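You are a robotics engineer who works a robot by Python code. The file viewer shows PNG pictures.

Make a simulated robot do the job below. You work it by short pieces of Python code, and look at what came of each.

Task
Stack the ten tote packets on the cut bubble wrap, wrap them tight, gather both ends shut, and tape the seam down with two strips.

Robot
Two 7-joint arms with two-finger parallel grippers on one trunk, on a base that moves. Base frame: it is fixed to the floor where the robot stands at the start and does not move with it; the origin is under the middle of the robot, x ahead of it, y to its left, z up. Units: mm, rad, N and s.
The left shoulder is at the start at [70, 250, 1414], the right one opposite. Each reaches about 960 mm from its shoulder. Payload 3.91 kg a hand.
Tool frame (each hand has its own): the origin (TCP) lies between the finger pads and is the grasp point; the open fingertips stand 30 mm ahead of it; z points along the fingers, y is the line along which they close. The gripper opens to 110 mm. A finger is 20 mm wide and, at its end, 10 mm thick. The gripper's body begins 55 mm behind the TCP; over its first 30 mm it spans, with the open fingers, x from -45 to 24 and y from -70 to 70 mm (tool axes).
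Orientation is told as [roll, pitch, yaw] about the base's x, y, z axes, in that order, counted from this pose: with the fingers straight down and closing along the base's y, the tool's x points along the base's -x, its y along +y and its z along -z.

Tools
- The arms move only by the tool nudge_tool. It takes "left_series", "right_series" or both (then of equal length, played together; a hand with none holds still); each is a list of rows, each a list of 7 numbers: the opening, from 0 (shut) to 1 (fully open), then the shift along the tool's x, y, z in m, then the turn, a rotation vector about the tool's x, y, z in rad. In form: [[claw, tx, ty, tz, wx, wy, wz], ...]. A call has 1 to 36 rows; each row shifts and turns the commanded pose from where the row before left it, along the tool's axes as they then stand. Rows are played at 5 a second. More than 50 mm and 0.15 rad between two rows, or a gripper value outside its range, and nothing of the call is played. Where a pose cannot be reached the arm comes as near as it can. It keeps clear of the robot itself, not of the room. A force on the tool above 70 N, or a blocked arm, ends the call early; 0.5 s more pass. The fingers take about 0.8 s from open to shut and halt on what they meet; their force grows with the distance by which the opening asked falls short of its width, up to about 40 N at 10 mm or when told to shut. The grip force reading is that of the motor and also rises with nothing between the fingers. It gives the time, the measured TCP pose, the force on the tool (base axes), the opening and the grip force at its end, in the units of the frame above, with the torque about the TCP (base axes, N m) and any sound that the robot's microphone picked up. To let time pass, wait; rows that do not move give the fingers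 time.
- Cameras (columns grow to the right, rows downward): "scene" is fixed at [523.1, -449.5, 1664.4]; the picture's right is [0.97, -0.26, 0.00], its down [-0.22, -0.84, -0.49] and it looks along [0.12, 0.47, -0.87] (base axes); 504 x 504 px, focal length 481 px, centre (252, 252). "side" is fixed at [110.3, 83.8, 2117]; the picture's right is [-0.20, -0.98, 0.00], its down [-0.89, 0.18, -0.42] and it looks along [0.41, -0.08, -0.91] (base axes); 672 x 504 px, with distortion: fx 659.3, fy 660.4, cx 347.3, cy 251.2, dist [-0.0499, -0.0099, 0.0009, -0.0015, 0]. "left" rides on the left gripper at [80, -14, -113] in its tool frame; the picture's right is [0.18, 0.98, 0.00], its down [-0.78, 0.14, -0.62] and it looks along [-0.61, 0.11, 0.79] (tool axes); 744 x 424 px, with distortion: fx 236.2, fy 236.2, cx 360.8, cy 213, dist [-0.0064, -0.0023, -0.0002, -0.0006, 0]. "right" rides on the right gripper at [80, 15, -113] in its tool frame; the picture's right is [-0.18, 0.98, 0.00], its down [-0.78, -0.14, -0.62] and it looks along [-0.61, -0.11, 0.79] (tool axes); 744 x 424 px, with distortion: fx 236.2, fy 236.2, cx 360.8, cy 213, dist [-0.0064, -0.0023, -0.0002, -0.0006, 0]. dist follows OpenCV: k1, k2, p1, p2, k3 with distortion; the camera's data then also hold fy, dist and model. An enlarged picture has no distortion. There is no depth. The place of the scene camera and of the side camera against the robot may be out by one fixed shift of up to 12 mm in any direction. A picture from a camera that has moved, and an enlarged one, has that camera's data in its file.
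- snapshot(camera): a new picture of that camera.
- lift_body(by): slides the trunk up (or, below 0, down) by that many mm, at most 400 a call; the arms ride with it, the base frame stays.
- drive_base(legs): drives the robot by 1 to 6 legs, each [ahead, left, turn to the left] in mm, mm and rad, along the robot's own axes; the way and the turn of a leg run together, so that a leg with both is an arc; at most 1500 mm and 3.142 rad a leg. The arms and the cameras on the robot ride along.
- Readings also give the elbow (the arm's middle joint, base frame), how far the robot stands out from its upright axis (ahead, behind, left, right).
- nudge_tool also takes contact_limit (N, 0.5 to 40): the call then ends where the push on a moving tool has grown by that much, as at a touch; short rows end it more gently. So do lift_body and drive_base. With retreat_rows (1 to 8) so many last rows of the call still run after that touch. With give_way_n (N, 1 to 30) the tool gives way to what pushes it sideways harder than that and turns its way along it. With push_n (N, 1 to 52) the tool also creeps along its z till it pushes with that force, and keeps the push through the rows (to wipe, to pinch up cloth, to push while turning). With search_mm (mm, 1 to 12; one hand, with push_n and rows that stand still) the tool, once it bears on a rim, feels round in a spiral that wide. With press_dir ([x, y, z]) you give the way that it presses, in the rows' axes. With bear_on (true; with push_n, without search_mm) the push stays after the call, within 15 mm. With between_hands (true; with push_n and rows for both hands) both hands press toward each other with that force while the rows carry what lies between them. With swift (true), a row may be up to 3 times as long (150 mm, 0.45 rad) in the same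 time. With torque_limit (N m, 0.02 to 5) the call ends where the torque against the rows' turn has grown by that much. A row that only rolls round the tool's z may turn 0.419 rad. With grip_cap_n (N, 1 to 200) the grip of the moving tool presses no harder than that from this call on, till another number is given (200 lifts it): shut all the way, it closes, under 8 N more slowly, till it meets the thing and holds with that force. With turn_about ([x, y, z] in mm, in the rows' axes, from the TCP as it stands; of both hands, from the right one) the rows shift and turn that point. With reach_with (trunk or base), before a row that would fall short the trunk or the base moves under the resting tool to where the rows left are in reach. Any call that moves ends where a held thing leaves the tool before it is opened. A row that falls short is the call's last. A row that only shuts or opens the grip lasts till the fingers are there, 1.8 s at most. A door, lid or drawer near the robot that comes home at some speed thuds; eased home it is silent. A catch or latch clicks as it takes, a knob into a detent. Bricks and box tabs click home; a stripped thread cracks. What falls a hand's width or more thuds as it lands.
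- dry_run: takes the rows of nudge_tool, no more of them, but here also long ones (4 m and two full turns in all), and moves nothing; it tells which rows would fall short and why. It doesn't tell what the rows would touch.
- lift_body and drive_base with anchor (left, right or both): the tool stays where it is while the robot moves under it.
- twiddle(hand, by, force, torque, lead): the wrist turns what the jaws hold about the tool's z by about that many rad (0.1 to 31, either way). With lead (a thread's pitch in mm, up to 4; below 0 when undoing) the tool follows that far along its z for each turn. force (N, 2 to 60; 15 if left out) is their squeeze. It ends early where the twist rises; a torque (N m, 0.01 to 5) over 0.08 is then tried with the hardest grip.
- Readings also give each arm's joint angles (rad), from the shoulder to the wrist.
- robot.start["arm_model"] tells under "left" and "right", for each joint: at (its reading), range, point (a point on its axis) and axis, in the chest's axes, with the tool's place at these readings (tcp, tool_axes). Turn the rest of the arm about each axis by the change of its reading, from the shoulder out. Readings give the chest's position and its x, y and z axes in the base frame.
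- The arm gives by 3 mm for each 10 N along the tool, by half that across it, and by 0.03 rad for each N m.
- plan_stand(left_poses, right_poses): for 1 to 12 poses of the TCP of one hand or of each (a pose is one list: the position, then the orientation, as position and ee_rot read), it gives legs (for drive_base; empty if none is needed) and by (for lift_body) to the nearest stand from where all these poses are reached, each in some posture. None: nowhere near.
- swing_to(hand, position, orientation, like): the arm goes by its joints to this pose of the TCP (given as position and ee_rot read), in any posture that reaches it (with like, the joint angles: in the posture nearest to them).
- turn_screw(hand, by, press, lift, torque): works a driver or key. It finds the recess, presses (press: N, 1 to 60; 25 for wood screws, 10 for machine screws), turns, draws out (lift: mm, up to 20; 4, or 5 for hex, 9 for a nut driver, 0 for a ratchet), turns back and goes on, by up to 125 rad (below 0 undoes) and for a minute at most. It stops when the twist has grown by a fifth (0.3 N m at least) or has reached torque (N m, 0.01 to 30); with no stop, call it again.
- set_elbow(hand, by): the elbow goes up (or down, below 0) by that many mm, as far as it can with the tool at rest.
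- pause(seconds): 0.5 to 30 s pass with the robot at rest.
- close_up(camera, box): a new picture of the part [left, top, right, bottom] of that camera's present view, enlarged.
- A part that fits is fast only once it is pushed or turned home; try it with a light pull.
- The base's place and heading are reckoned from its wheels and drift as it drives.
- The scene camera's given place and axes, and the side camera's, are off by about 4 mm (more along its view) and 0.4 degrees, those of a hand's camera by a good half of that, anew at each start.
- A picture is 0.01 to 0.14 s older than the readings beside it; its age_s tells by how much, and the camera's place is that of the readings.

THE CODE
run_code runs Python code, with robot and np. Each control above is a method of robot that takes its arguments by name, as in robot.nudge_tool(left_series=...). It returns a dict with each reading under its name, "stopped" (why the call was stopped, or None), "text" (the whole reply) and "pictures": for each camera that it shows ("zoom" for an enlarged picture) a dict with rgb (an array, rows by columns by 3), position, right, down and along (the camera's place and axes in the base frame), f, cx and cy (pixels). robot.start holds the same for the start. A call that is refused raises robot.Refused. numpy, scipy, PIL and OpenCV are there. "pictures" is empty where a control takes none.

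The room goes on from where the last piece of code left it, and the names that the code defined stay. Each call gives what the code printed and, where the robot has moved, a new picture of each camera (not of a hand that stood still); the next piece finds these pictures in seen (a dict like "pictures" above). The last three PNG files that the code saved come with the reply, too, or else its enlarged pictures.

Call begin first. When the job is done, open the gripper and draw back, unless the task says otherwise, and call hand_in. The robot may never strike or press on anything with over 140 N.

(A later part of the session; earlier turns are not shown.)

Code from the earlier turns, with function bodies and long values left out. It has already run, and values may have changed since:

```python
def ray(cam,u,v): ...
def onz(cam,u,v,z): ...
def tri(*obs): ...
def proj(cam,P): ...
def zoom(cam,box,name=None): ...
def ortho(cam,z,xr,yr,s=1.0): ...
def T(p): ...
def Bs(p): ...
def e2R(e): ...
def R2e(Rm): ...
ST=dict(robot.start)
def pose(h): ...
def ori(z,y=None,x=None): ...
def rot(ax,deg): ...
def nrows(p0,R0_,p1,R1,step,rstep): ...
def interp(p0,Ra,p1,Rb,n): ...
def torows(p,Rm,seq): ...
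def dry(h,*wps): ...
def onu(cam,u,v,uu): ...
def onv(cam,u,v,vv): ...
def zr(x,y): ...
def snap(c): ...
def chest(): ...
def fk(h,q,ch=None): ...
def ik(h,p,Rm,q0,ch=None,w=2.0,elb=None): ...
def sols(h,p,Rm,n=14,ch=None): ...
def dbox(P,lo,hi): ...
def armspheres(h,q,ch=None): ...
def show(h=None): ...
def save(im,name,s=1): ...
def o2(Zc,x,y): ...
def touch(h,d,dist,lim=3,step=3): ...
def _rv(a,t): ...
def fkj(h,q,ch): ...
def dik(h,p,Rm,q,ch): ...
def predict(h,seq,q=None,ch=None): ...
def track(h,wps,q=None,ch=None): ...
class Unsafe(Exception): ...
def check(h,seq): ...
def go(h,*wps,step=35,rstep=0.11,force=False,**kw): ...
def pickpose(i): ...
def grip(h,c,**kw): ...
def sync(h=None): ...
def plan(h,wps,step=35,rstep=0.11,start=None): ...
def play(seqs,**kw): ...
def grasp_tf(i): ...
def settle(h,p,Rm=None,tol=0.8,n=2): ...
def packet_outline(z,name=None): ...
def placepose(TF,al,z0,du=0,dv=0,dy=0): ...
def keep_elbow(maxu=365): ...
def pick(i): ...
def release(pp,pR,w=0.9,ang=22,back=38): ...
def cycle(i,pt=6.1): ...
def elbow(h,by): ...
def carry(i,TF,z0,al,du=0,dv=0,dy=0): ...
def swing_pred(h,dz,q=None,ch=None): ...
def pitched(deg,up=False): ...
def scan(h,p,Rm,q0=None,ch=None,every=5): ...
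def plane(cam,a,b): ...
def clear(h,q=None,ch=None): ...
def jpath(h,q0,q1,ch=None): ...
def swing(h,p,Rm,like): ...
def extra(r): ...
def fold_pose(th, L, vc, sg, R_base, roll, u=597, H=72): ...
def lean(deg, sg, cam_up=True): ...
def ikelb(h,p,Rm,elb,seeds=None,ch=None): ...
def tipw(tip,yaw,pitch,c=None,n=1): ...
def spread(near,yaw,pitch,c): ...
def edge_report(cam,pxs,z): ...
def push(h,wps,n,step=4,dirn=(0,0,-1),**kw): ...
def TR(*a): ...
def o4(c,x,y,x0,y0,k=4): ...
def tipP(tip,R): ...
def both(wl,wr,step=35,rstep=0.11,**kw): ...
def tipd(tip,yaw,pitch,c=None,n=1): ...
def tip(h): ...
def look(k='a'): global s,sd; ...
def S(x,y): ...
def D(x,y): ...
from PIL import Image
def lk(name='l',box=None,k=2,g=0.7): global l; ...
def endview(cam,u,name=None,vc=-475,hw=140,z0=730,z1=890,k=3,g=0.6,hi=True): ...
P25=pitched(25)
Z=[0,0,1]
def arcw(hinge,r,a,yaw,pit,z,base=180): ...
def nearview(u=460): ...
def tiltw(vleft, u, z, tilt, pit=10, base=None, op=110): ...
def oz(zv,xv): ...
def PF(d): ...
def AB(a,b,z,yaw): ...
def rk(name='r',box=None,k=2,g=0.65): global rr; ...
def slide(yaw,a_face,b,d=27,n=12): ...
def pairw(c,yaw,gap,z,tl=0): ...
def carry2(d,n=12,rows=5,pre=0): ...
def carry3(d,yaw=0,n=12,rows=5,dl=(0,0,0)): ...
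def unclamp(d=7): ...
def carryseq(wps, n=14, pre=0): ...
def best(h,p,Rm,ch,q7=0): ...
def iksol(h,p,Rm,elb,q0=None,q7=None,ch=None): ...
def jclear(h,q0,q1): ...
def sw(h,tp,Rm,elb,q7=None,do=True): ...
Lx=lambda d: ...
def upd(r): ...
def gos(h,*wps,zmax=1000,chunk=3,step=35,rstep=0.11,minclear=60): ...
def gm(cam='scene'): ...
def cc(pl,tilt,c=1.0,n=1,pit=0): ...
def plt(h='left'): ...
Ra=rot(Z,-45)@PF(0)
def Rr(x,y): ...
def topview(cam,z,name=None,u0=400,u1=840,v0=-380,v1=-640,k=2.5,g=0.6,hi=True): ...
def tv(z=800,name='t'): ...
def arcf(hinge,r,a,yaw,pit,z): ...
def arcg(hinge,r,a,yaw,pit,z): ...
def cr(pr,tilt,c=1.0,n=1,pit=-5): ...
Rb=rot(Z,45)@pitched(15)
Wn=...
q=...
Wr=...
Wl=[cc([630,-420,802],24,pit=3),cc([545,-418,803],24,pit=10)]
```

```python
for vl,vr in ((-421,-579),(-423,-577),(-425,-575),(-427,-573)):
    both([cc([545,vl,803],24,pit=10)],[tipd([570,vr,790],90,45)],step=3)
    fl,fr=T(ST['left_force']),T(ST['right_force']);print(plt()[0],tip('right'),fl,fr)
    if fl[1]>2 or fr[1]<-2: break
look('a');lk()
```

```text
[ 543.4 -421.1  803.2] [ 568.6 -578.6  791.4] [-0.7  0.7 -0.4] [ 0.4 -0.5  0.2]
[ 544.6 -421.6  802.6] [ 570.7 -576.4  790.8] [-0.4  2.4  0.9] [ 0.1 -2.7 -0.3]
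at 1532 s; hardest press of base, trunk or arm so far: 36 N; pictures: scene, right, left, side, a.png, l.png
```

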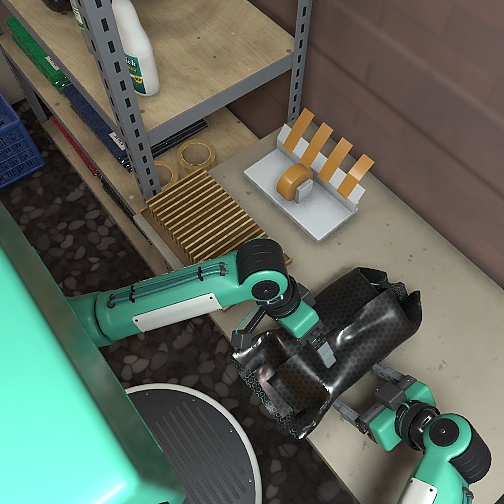

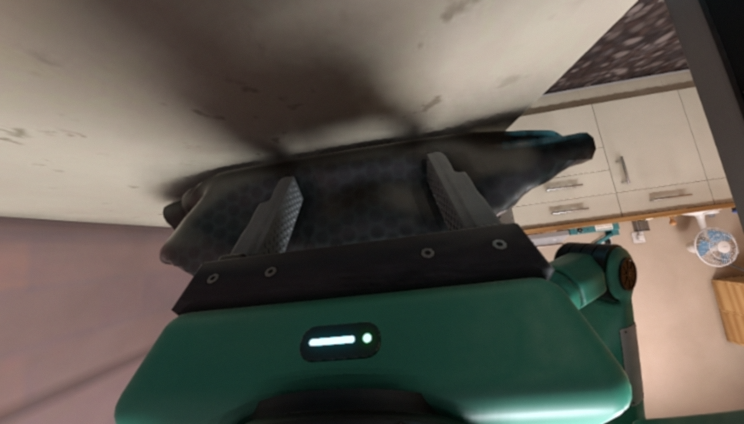

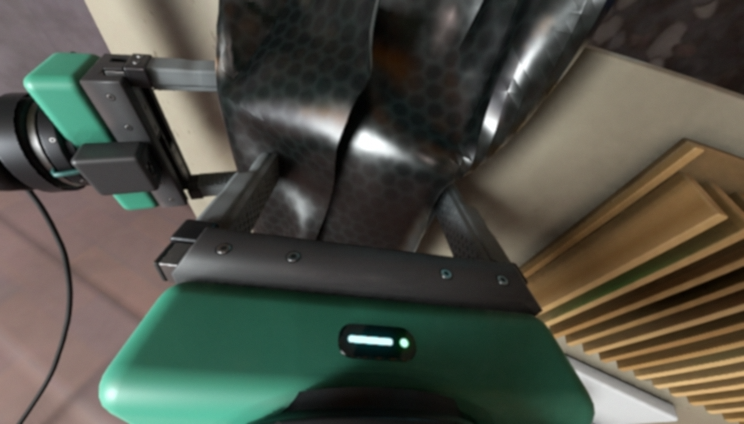

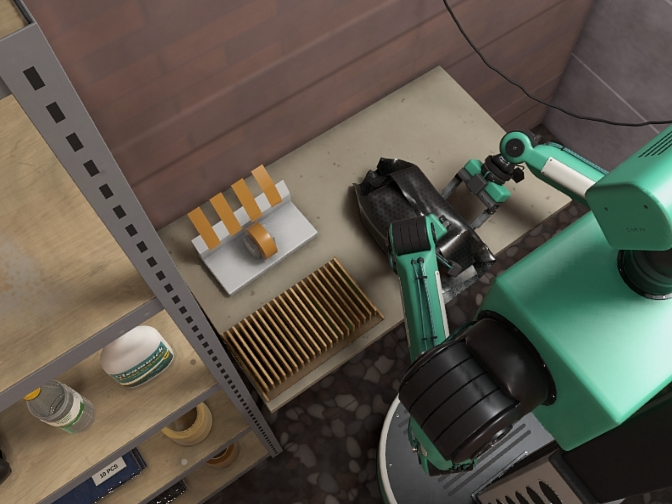

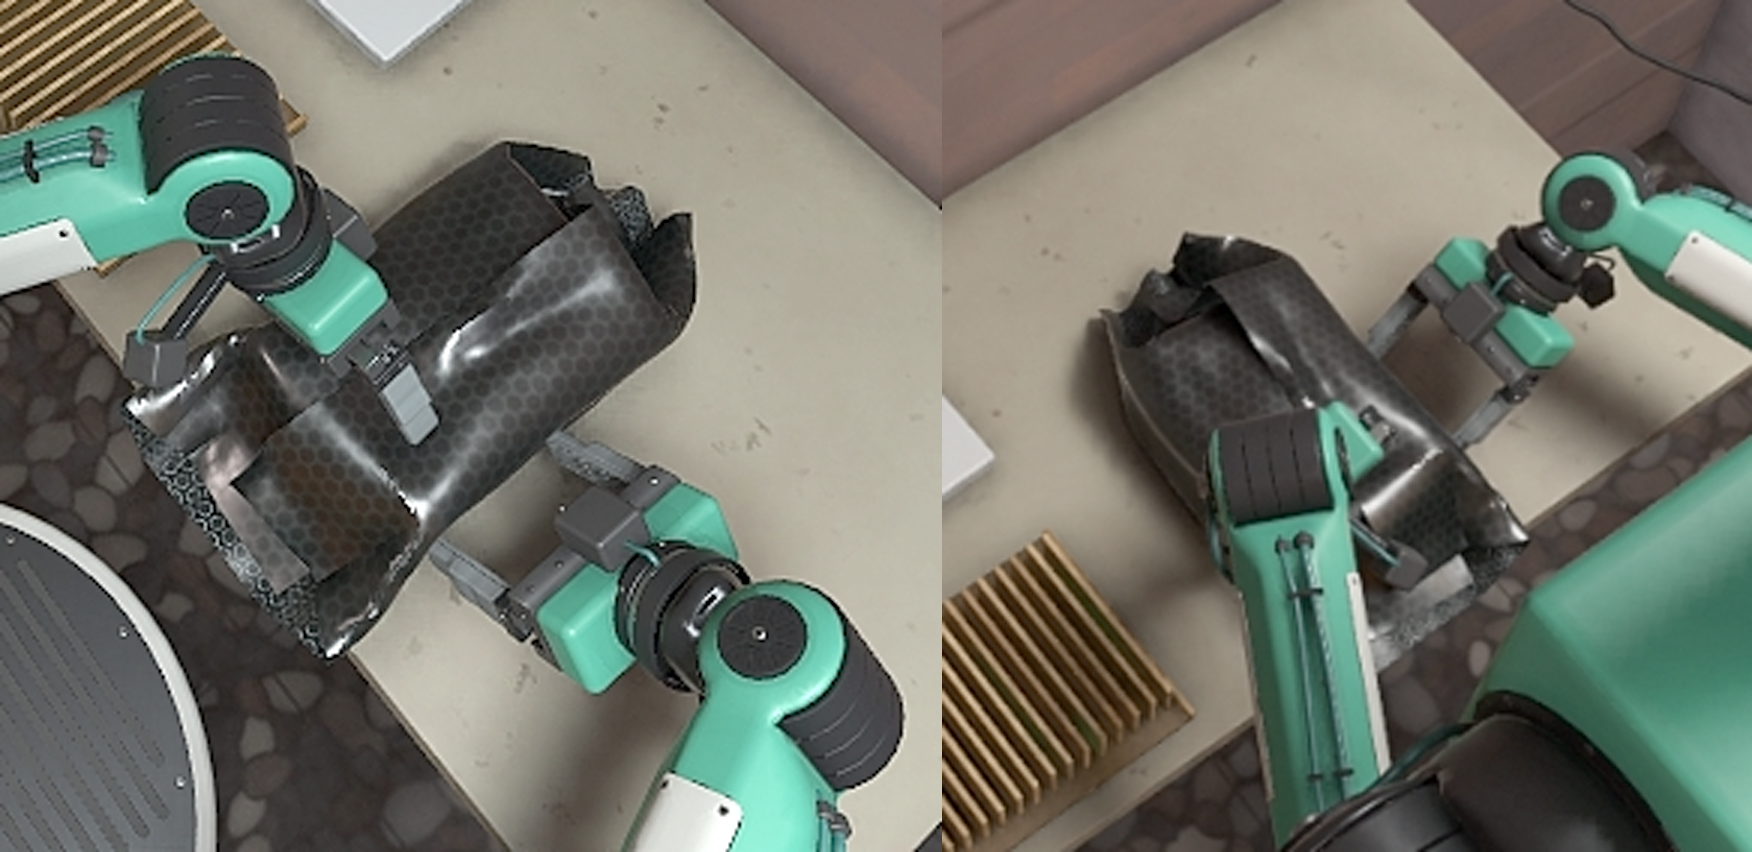

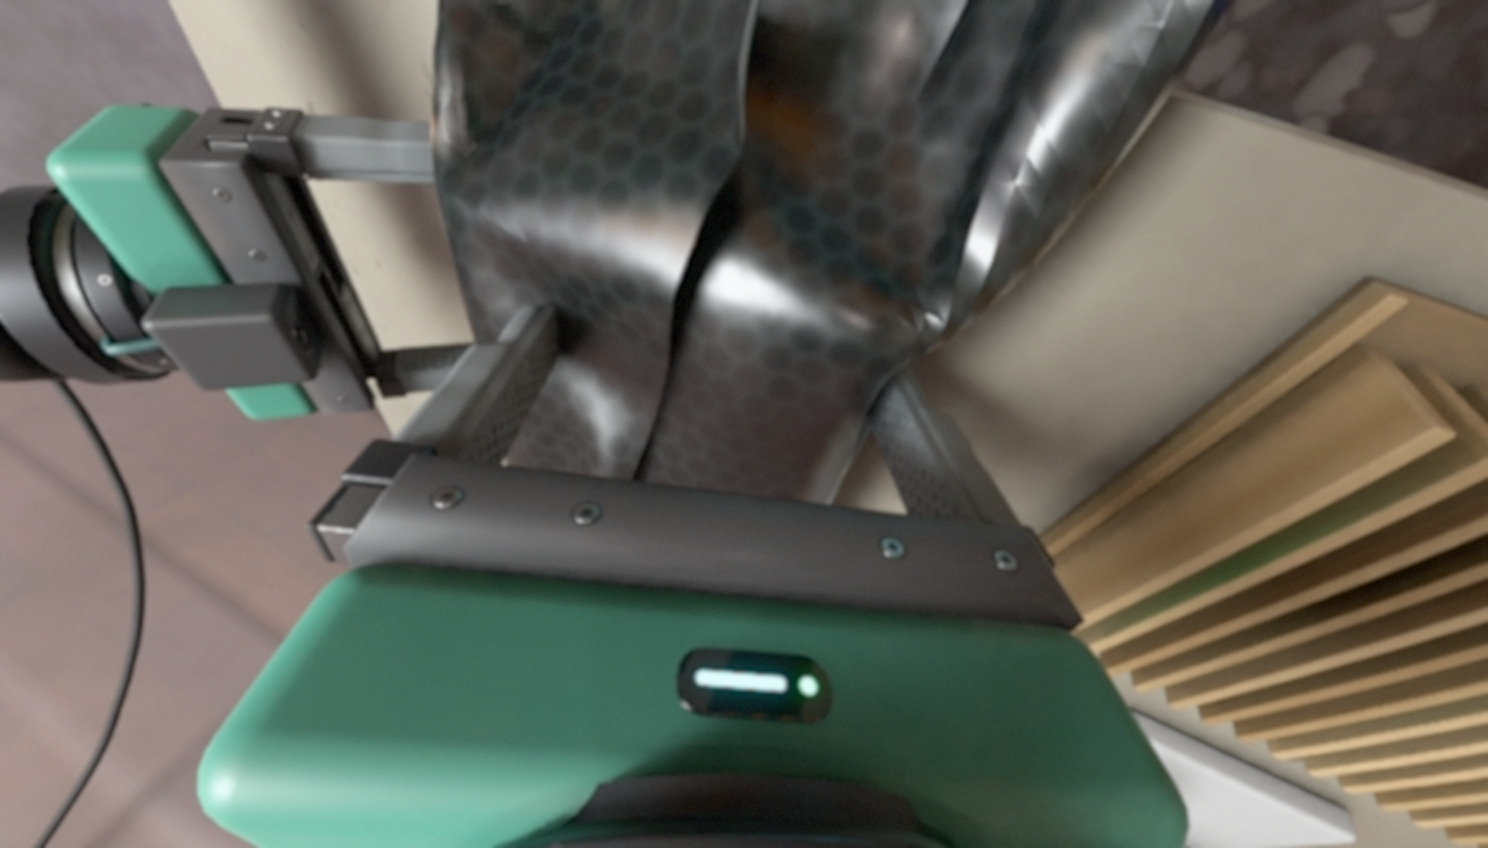

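```python
both([cc([545,-419,804],24.5,pit=10)],[tipd([570,-600,792],90,45)],step=8)
go('left',cc([620,-419,801],24.5,pit=0),cc([620,-419.5,800],23.5,pit=0),step=10);print(plt());show('left')
Wr=[tipd([555,-620,850],90,55,0.5),(tipP([485,-585,875],Rb),Rb,0.3),(tipP([462,-505,860],P25),P25,0.3)]
track('right',Wr)
gos('right',*Wr,step=30,rstep=0.14,chunk=4,zmax=1050);show();look('a');rk()
```

```text
(array([ 622.1, -419.9,  798.5]), array([ 622.2, -520.3,  842.4]))
left p [ 622.1 -458.1  847.9] z [0.0, -0.4, -0.92] y [-0.0, 0.92, -0.4] w 109.6 g 0.2 F [-0.2 -0.  -0.6] elb [ 286.  -237.2  952.3] q [0.19, -0.13, -0.4, 1.6, 0.33, -1.64, 0.47] {'table': 111}
   [ 555.  -637.2  874.6] err 0.0 [0.0, 0.55, -0.28, 1.91, 1.09, -1.47, -1.15] elb [ 212.6 -882.7  992. ] wr [ 555.  -746.2 1030.2] {'lamp': 56, 'cable': 85, 'table': 94}
   [ 479.5 -590.5  904. ] err 0.0 [-0.17, 0.35, -0.4, 2.28, 0.33, -1.72, -0.2] elb [ 148.3 -807.   959.6] wr [ 444.8 -625.3 1087.5] {'lamp': 60, 'cable': 96}
   [ 449.3 -505.   887.2] err 0.0 [-0.41, -0.01, -0.57, 2.24, -0.42, -1.49, 0.42] elb [  48.2 -663.6  963.5] wr [ 369.1 -505.1 1059.4] {}
left p [ 621.3 -457.4  850.8] z [0.0, -0.4, -0.92] y [-0.0, 0.92, -0.4] w 109.6 g 0.8 F [ 0.4 -0.6  0.9] elb [ 286.2 -235.2  952.3] q [0.19, -0.13, -0.4, 1.6, 0.33, -1.65, 0.47] {'table': 111}
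right p [ 448.6 -503.6  886.7] z [0.42, 0.0, -0.91] y [-0.01, 1.0, 0.0] w 33.3 g 0.0 F [-0.7  1.   0. ] elb [  40.8 -656.1  963.9] q [-0.43, -0.02, -0.56, 2.25, -0.43, -1.48, 0.4] {}
at 1541 s; hardest press of base, trunk or arm so far: 36 N; pictures: scene, right, left, side, a.png, r.png
```

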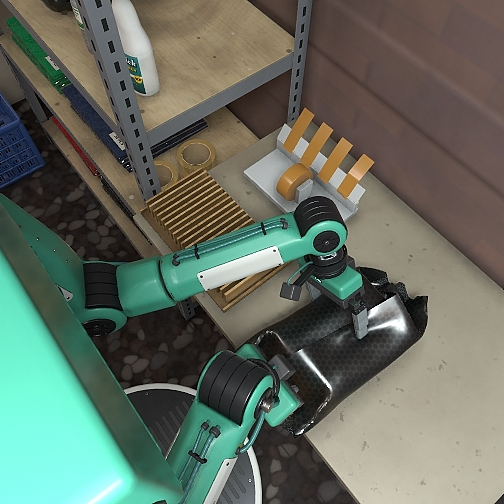

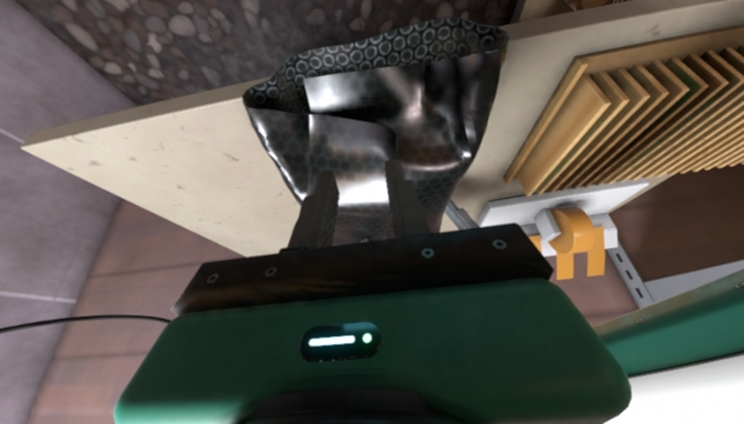

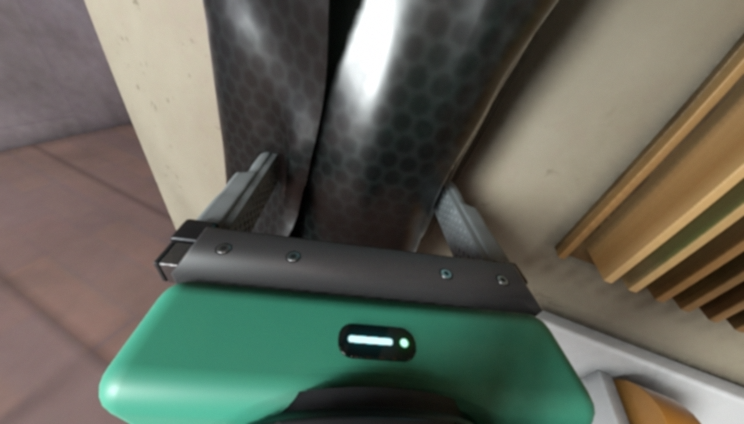

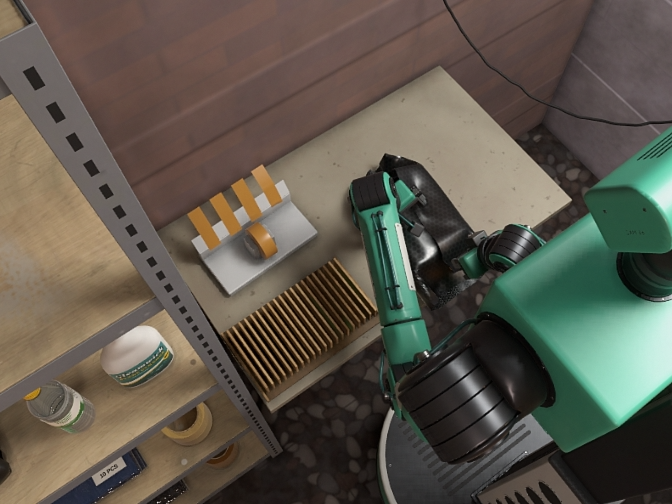

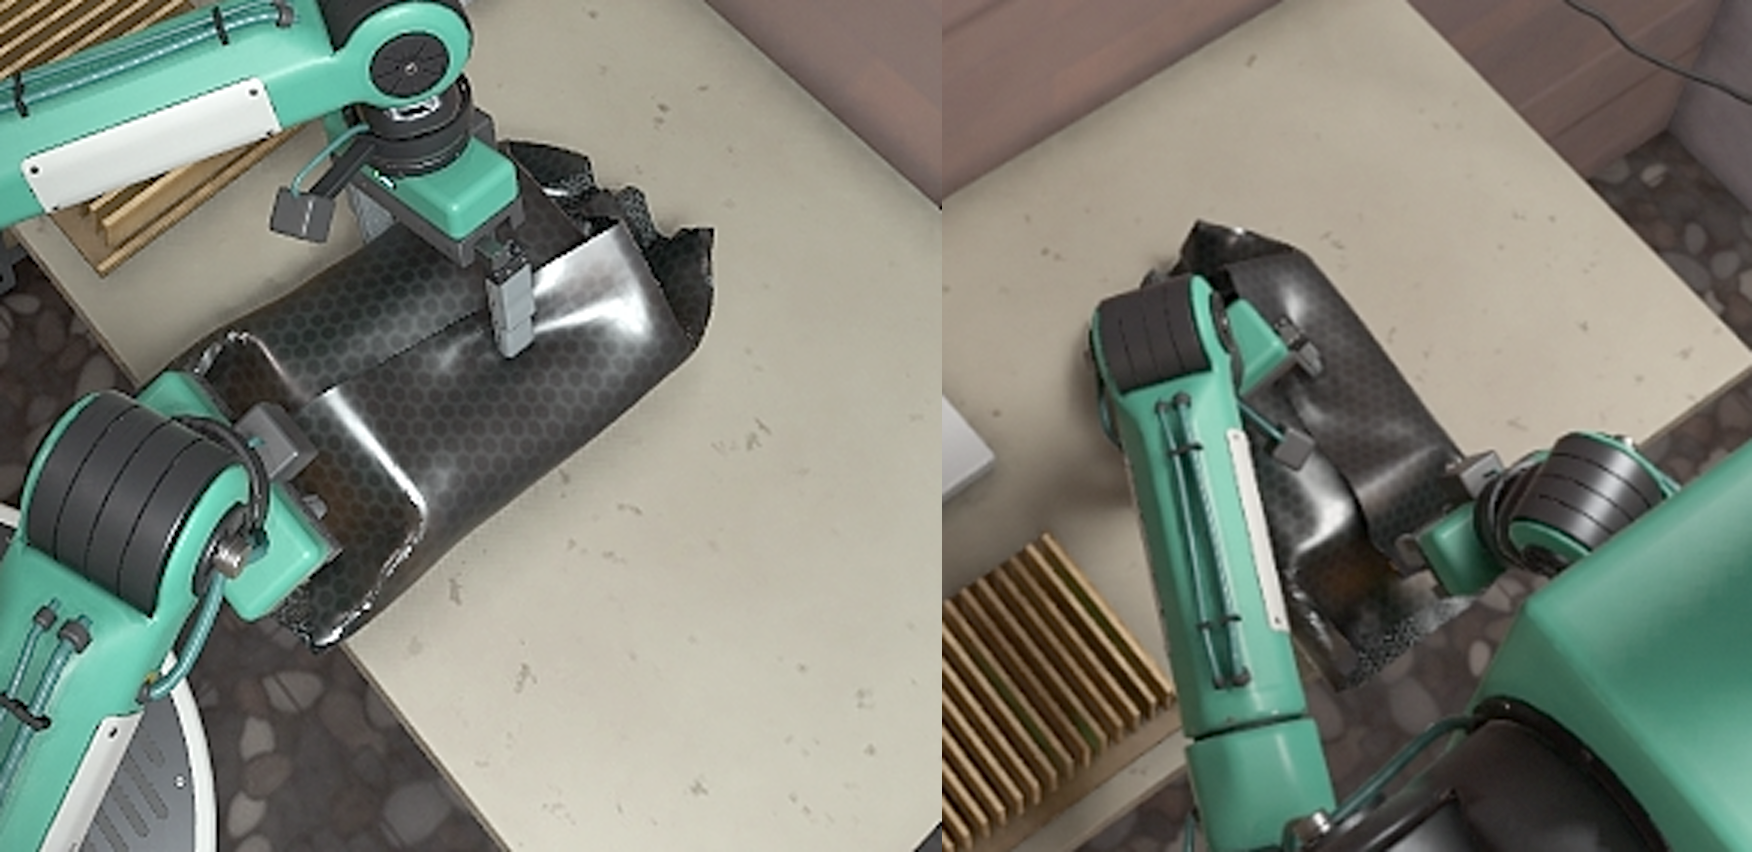

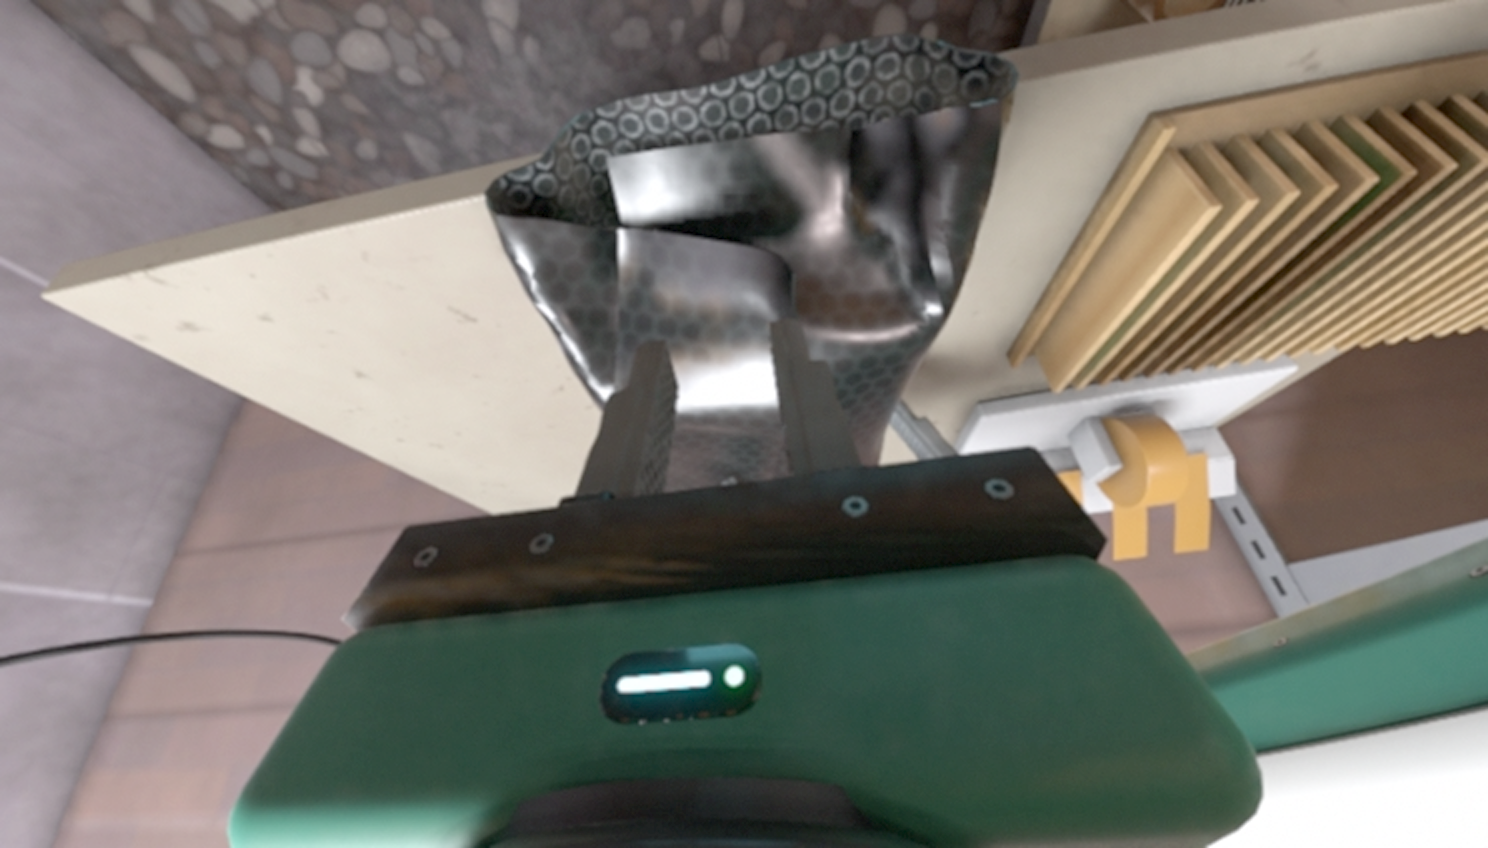

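```python
r=go('right',(tipP([468,-505,825],P25),P25),(tipP([476,-504,800],P25),P25),(tipP([485,-503,785],P25),P25),step=5,contact_limit=5);print(tip('right'));show('right');rk();look('a')
```

```text
[ 485.6 -502.   784.7]
right p [ 472.9 -502.1  811.9] z [0.42, 0.0, -0.91] y [-0.0, 1.0, 0.0] w 32.7 g 0.0 F [ 0.2 -0.1  0.5] elb [  56.6 -663.4  957.9] q [-0.39, -0.01, -0.5, 2.04, -0.38, -1.3, 0.45] {'table': 96}
at 1546 s; hardest press of base, trunk or arm so far: 36 N; pictures: scene, right, side, r.png, a.png
```

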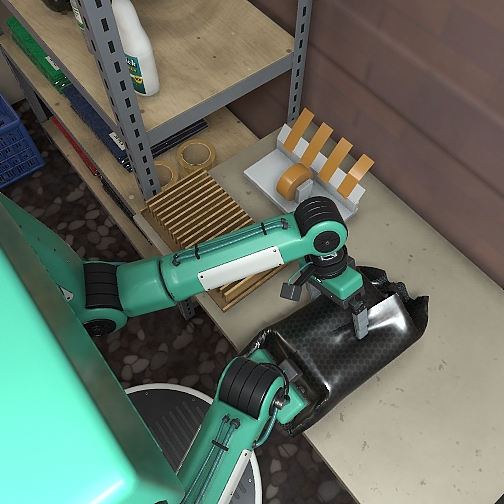

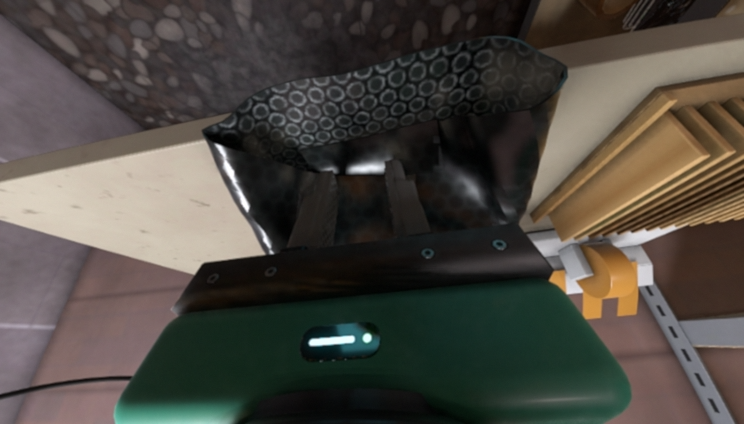

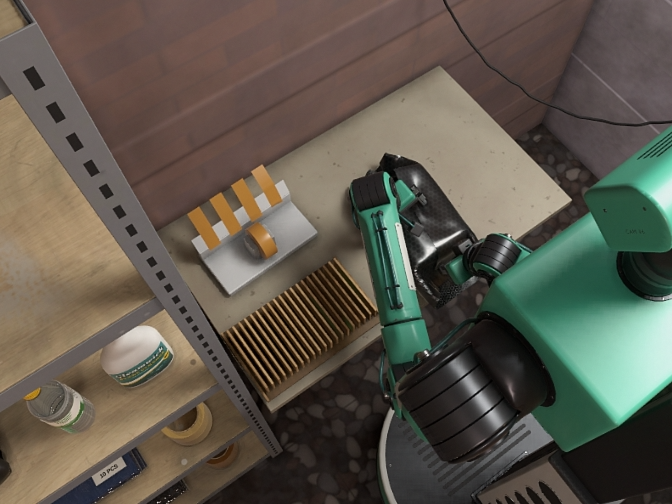

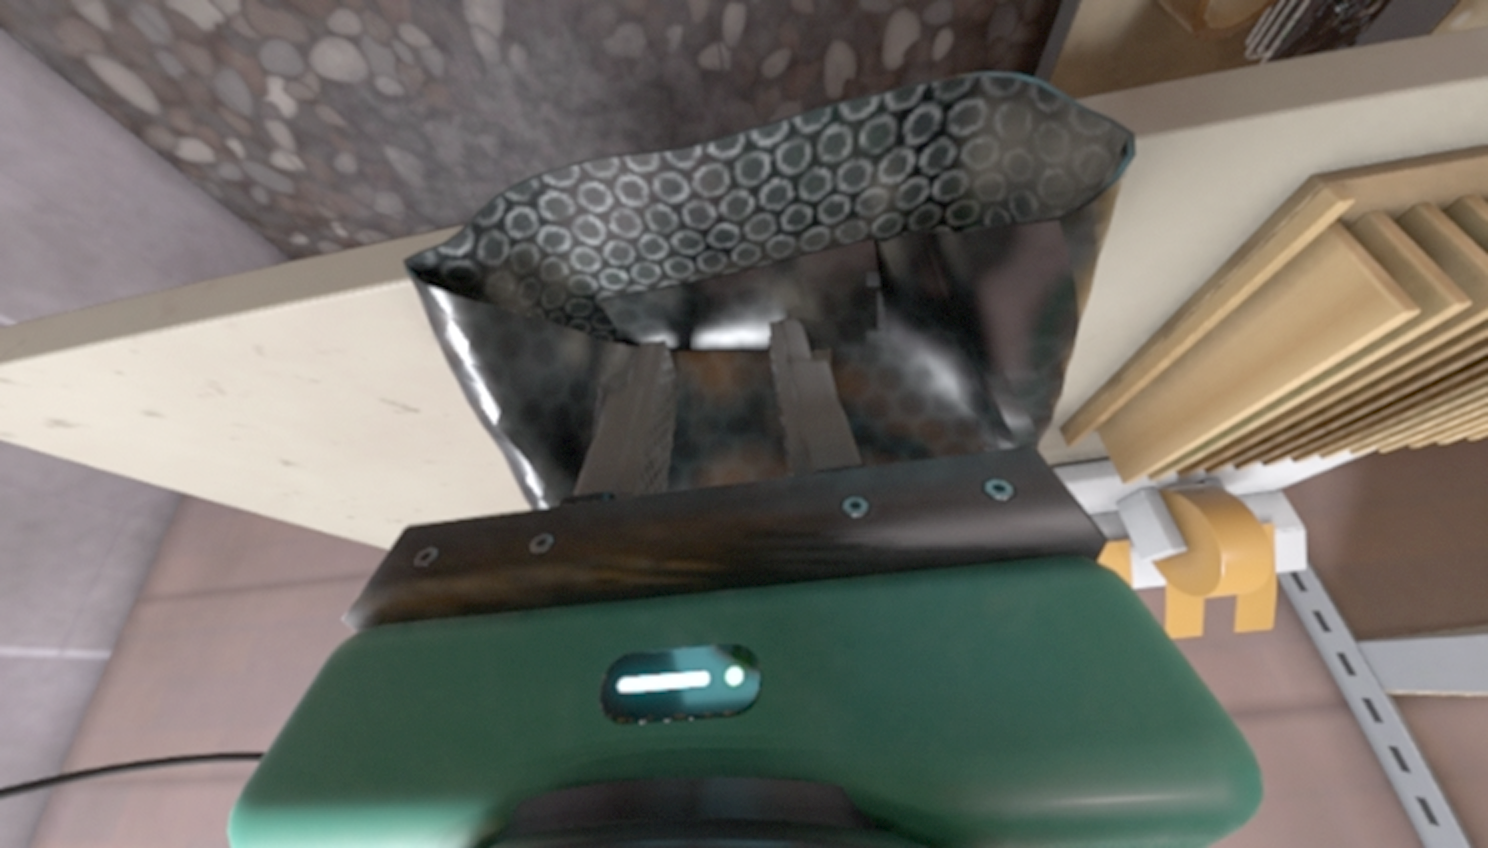

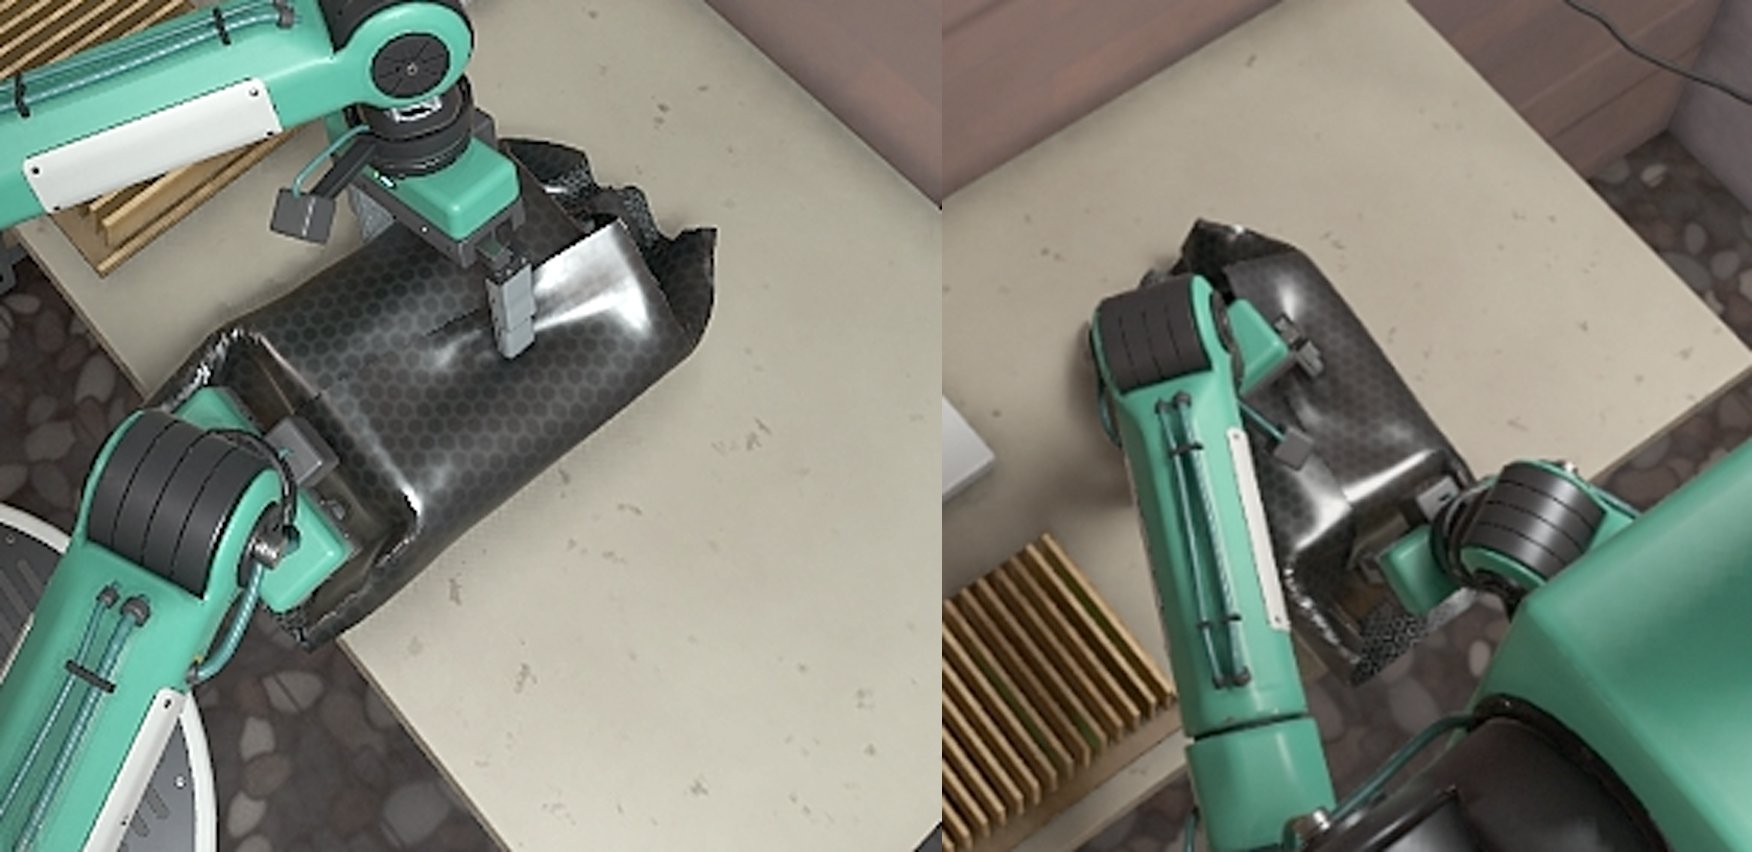

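```python
r=go('right',(tipP([492,-501,786],P25),P25),step=2.5,contact_limit=1.6);print(tip('right'),T(ST['right_force']))
Pn=pitched(15)
We=[(tipP([478,-498,815],P25),P25),(tipP([462,-460,852],Pn),Pn,0.5),(tipP([458,-414,848],Pn),Pn,0.64,2),(tipP([466,-414,815],Pn),Pn),(tipP([480,-414,779],Pn),Pn)]
track('right',We)
go('right',*We[:3],step=20);show('right')
r=go('right',*We[3:],step=6,contact_limit=6);print(tip('right'));show();rk();look('a')
```

```text
[ 492.2 -501.1  786.7] [-0.6 -0.6 -0.4]
   [ 465.3 -498.   842.2] err 0.0 [-0.4, -0.03, -0.52, 2.1, -0.41, -1.37, 0.43] elb [  54.1 -655.9  961.8] wr [ 385.1 -498.1 1014.4] {}
   [ 454.2 -460.   881. ] err 0.0 [-0.33, -0.16, -0.57, 2.13, -0.43, -1.66, 0.37] elb [  79.3 -602.6  960.4] wr [ 405.1 -460.1 1064.5] {}
   [ 450.2 -414.   877. ] err 0.0 [-0.33, -0.22, -0.65, 2.04, -0.5, -1.64, 0.43] elb [  82.8 -577.9  965.3] wr [ 401.2 -414.1 1060.5] {}
   [ 458.2 -414.   844. ] err 0.0 [-0.32, -0.21, -0.61, 1.96, -0.47, -1.56, 0.45] elb [  86.7 -584.5  962.4] wr [ 409.2 -414.1 1027.5] {}
   [ 472.2 -414.   808. ] err 0.0 [-0.29, -0.2, -0.58, 1.86, -0.44, -1.48, 0.47] elb [  98.1 -588.9  958.3] wr [ 423.2 -414.1  991.5] {'table': 94}
right p [ 451.5 -413.1  877.2] z [0.26, -0.01, -0.97] y [0.0, 1.0, -0.01] w 70.2 g 0.2 F [-0.3 -0.5  0.7] elb [ 100.3 -602.3  955.9] q [-0.28, -0.15, -0.7, 2.05, -0.45, -1.69, 0.52] {}
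[ 479.5 -415.5  778.8]
left p [ 621.6 -457.4  850.8] z [0.0, -0.4, -0.92] y [-0.0, 0.92, -0.4] w 109.6 g 0.5 F [ 0.8  0.7 -0.6] elb [ 288.2 -233.7  951.3] q [0.19, -0.13, -0.4, 1.6, 0.33, -1.64, 0.47] {'table': 111}
right p [ 471.7 -415.4  807.8] z [0.26, -0.01, -0.97] y [0.0, 1.0, -0.0] w 70.2 g 0.1 F [0.2 1.  0.3] elb [ 114.4 -616.4  951. ] q [-0.24, -0.12, -0.64, 1.87, -0.39, -1.52, 0.56] {'table': 95}
at 1552 s; hardest press of base, trunk or arm so far: 36 N; pictures: scene, right, side, r.png, a.png
```

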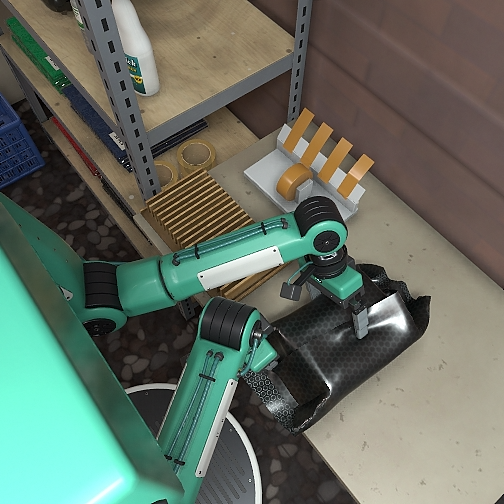

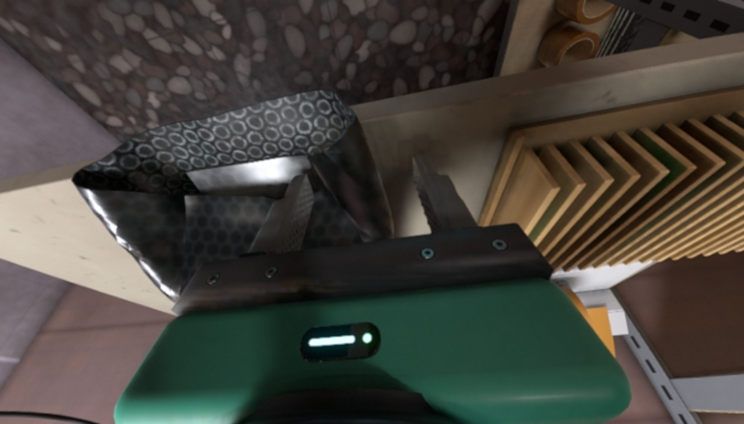

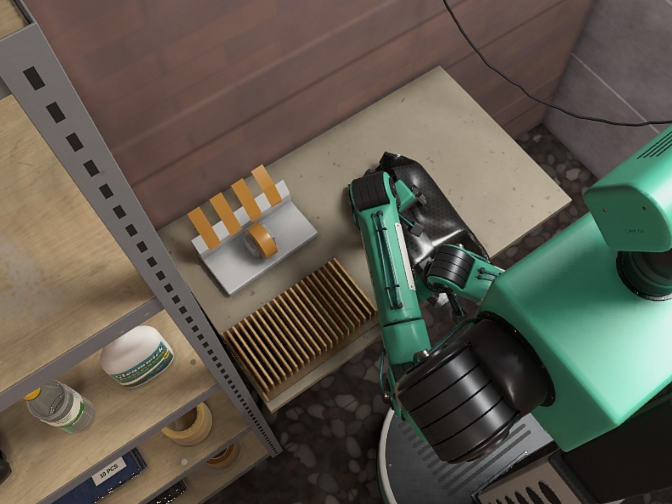

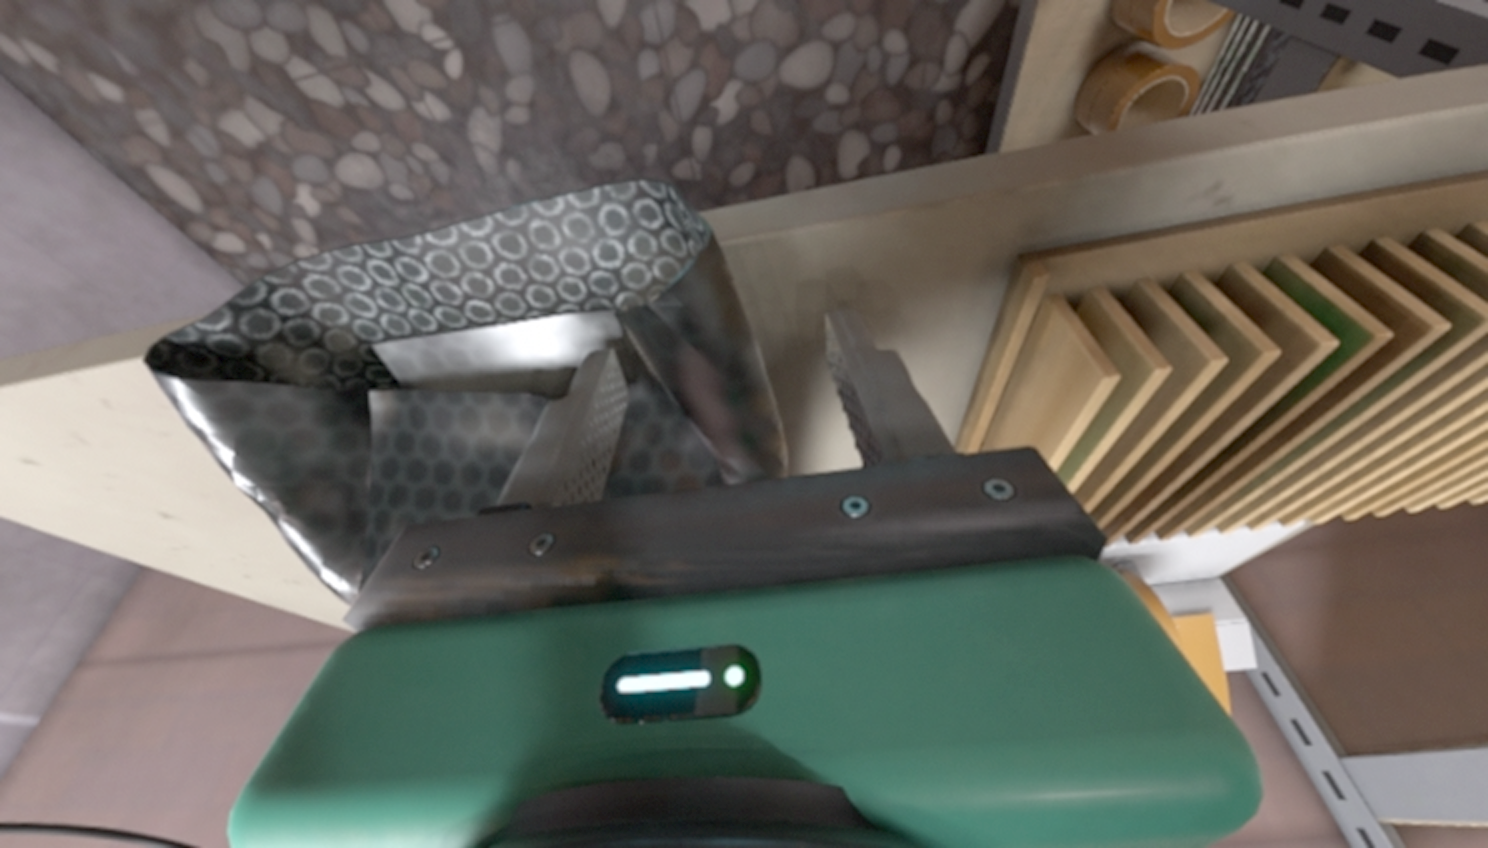

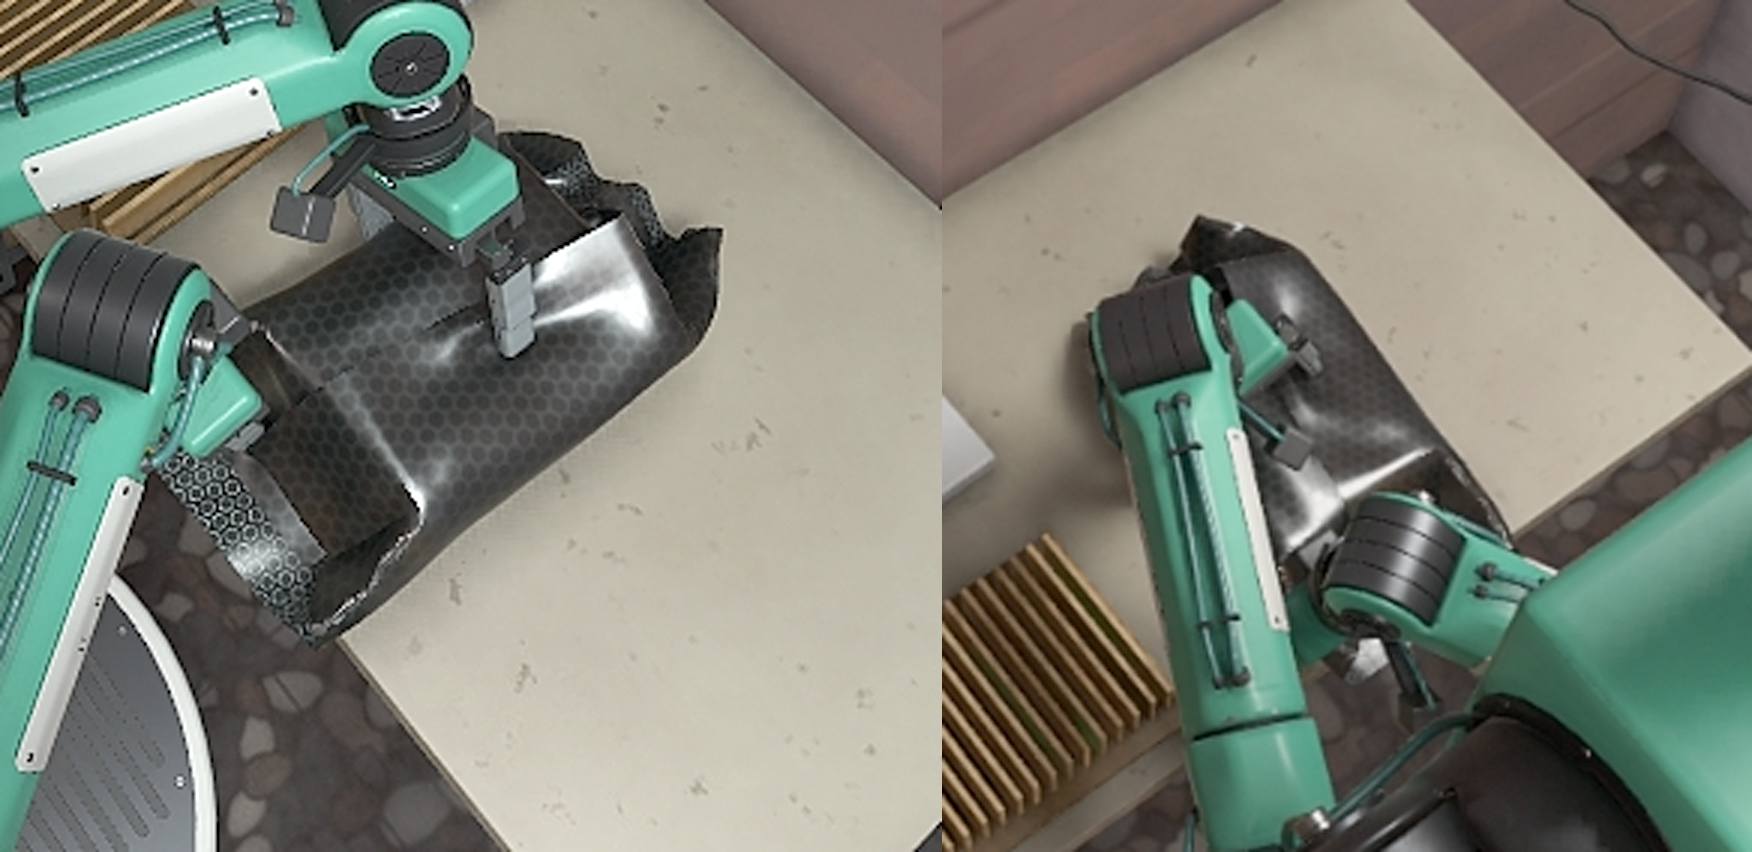

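```python
def arcn(hinge,r,a,yaw,pit,z):
    t=np.radians(180+a);R=pitched(pit)@rot([0,0,1],-yaw);return (tipP([hinge[0]+r*np.cos(t),hinge[1]+r*np.sin(t),z],R),R)
go('right',(tipP([484,-424,778],Pn),Pn,0.3,2),(tipP([484,-429,778],Pn),Pn,0.0,2),step=10);grip('right',0);upd(robot.pause(seconds=0.5));show('right')
grip('right',0.4)
go('right',(tipP([462,-428,774],Pn),Pn),step=8)
go('right',(tipP([462,-431,774],Pn),Pn,0.0,3),step=10);grip('right',0);upd(robot.pause(seconds=0.5));show('right');rk();Image.open('r.png').save('r0.png')
hN=(508,-421)
Wa=[arcn(hN,47,30,18,16,776),arcn(hN,48,48,35,17,777),arcn(hN,52,64,50,18,777)]
track('right',Wa)
r=go('right',*Wa,step=5,rstep=0.08);show();rk();look('a')
```

```text
right p [ 477.2 -429.2  808.6] z [0.26, -0.0, -0.97] y [0.0, 1.0, -0.0] w 6.8 g 15.2 F [0.  0.5 0.4] elb [ 113.7 -624.7  949.5] q [-0.24, -0.1, -0.62, 1.89, -0.36, -1.52, 0.54] {'table': 95}
right p [ 454.3 -431.7  802.7] z [0.26, -0.0, -0.97] y [0.0, 1.0, 0.0] w 6.8 g 14.3 F [1.6 0.9 1.2] elb [  92.7 -631.   953.1] q [-0.29, -0.08, -0.64, 1.92, -0.38, -1.49, 0.56] {'table': 91}
   [ 459.  -444.5  804.8] err 0.0 [-0.22, 0.02, -0.7, 1.93, -0.3, -1.52, 0.34] elb [ 117.9 -672.4  943.4] wr [ 406.7 -444.6  987.5] {'table': 89}
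   [ 467.1 -456.7  805.7] err 0.0 [-0.15, 0.11, -0.76, 1.94, -0.23, -1.53, 0.13] elb [ 144.4 -709.   940.6] wr [ 411.6 -456.7  987.4] {'table': 87}
   [ 475.9 -467.7  805.5] err 0.0 [-0.09, 0.19, -0.81, 1.95, -0.16, -1.53, -0.05] elb [ 169.9 -740.   942. ] wr [ 417.3 -467.8  986.3] {'table': 84}
left p [ 621.5 -457.6  850.7] z [0.0, -0.4, -0.92] y [-0.0, 0.92, -0.4] w 109.6 g 0.1 F [ 0.1 -0.   0.3] elb [ 288.2 -233.7  951.3] q [0.19, -0.13, -0.4, 1.6, 0.33, -1.64, 0.47] {'table': 111}
right p [ 476.1 -467.8  805. ] z [0.31, 0.0, -0.95] y [-0.73, 0.64, -0.23] w 6.6 g 13.4 F [-0.8  1.  -0.2] elb [ 167.8 -741.9  941.1] q [-0.1, 0.19, -0.81, 1.95, -0.17, -1.53, -0.06] {'table': 85}
at 1561 s; hardest press of base, trunk or arm so far: 36 N; pictures: scene, right, side, r0.png, r.png, a.png
```

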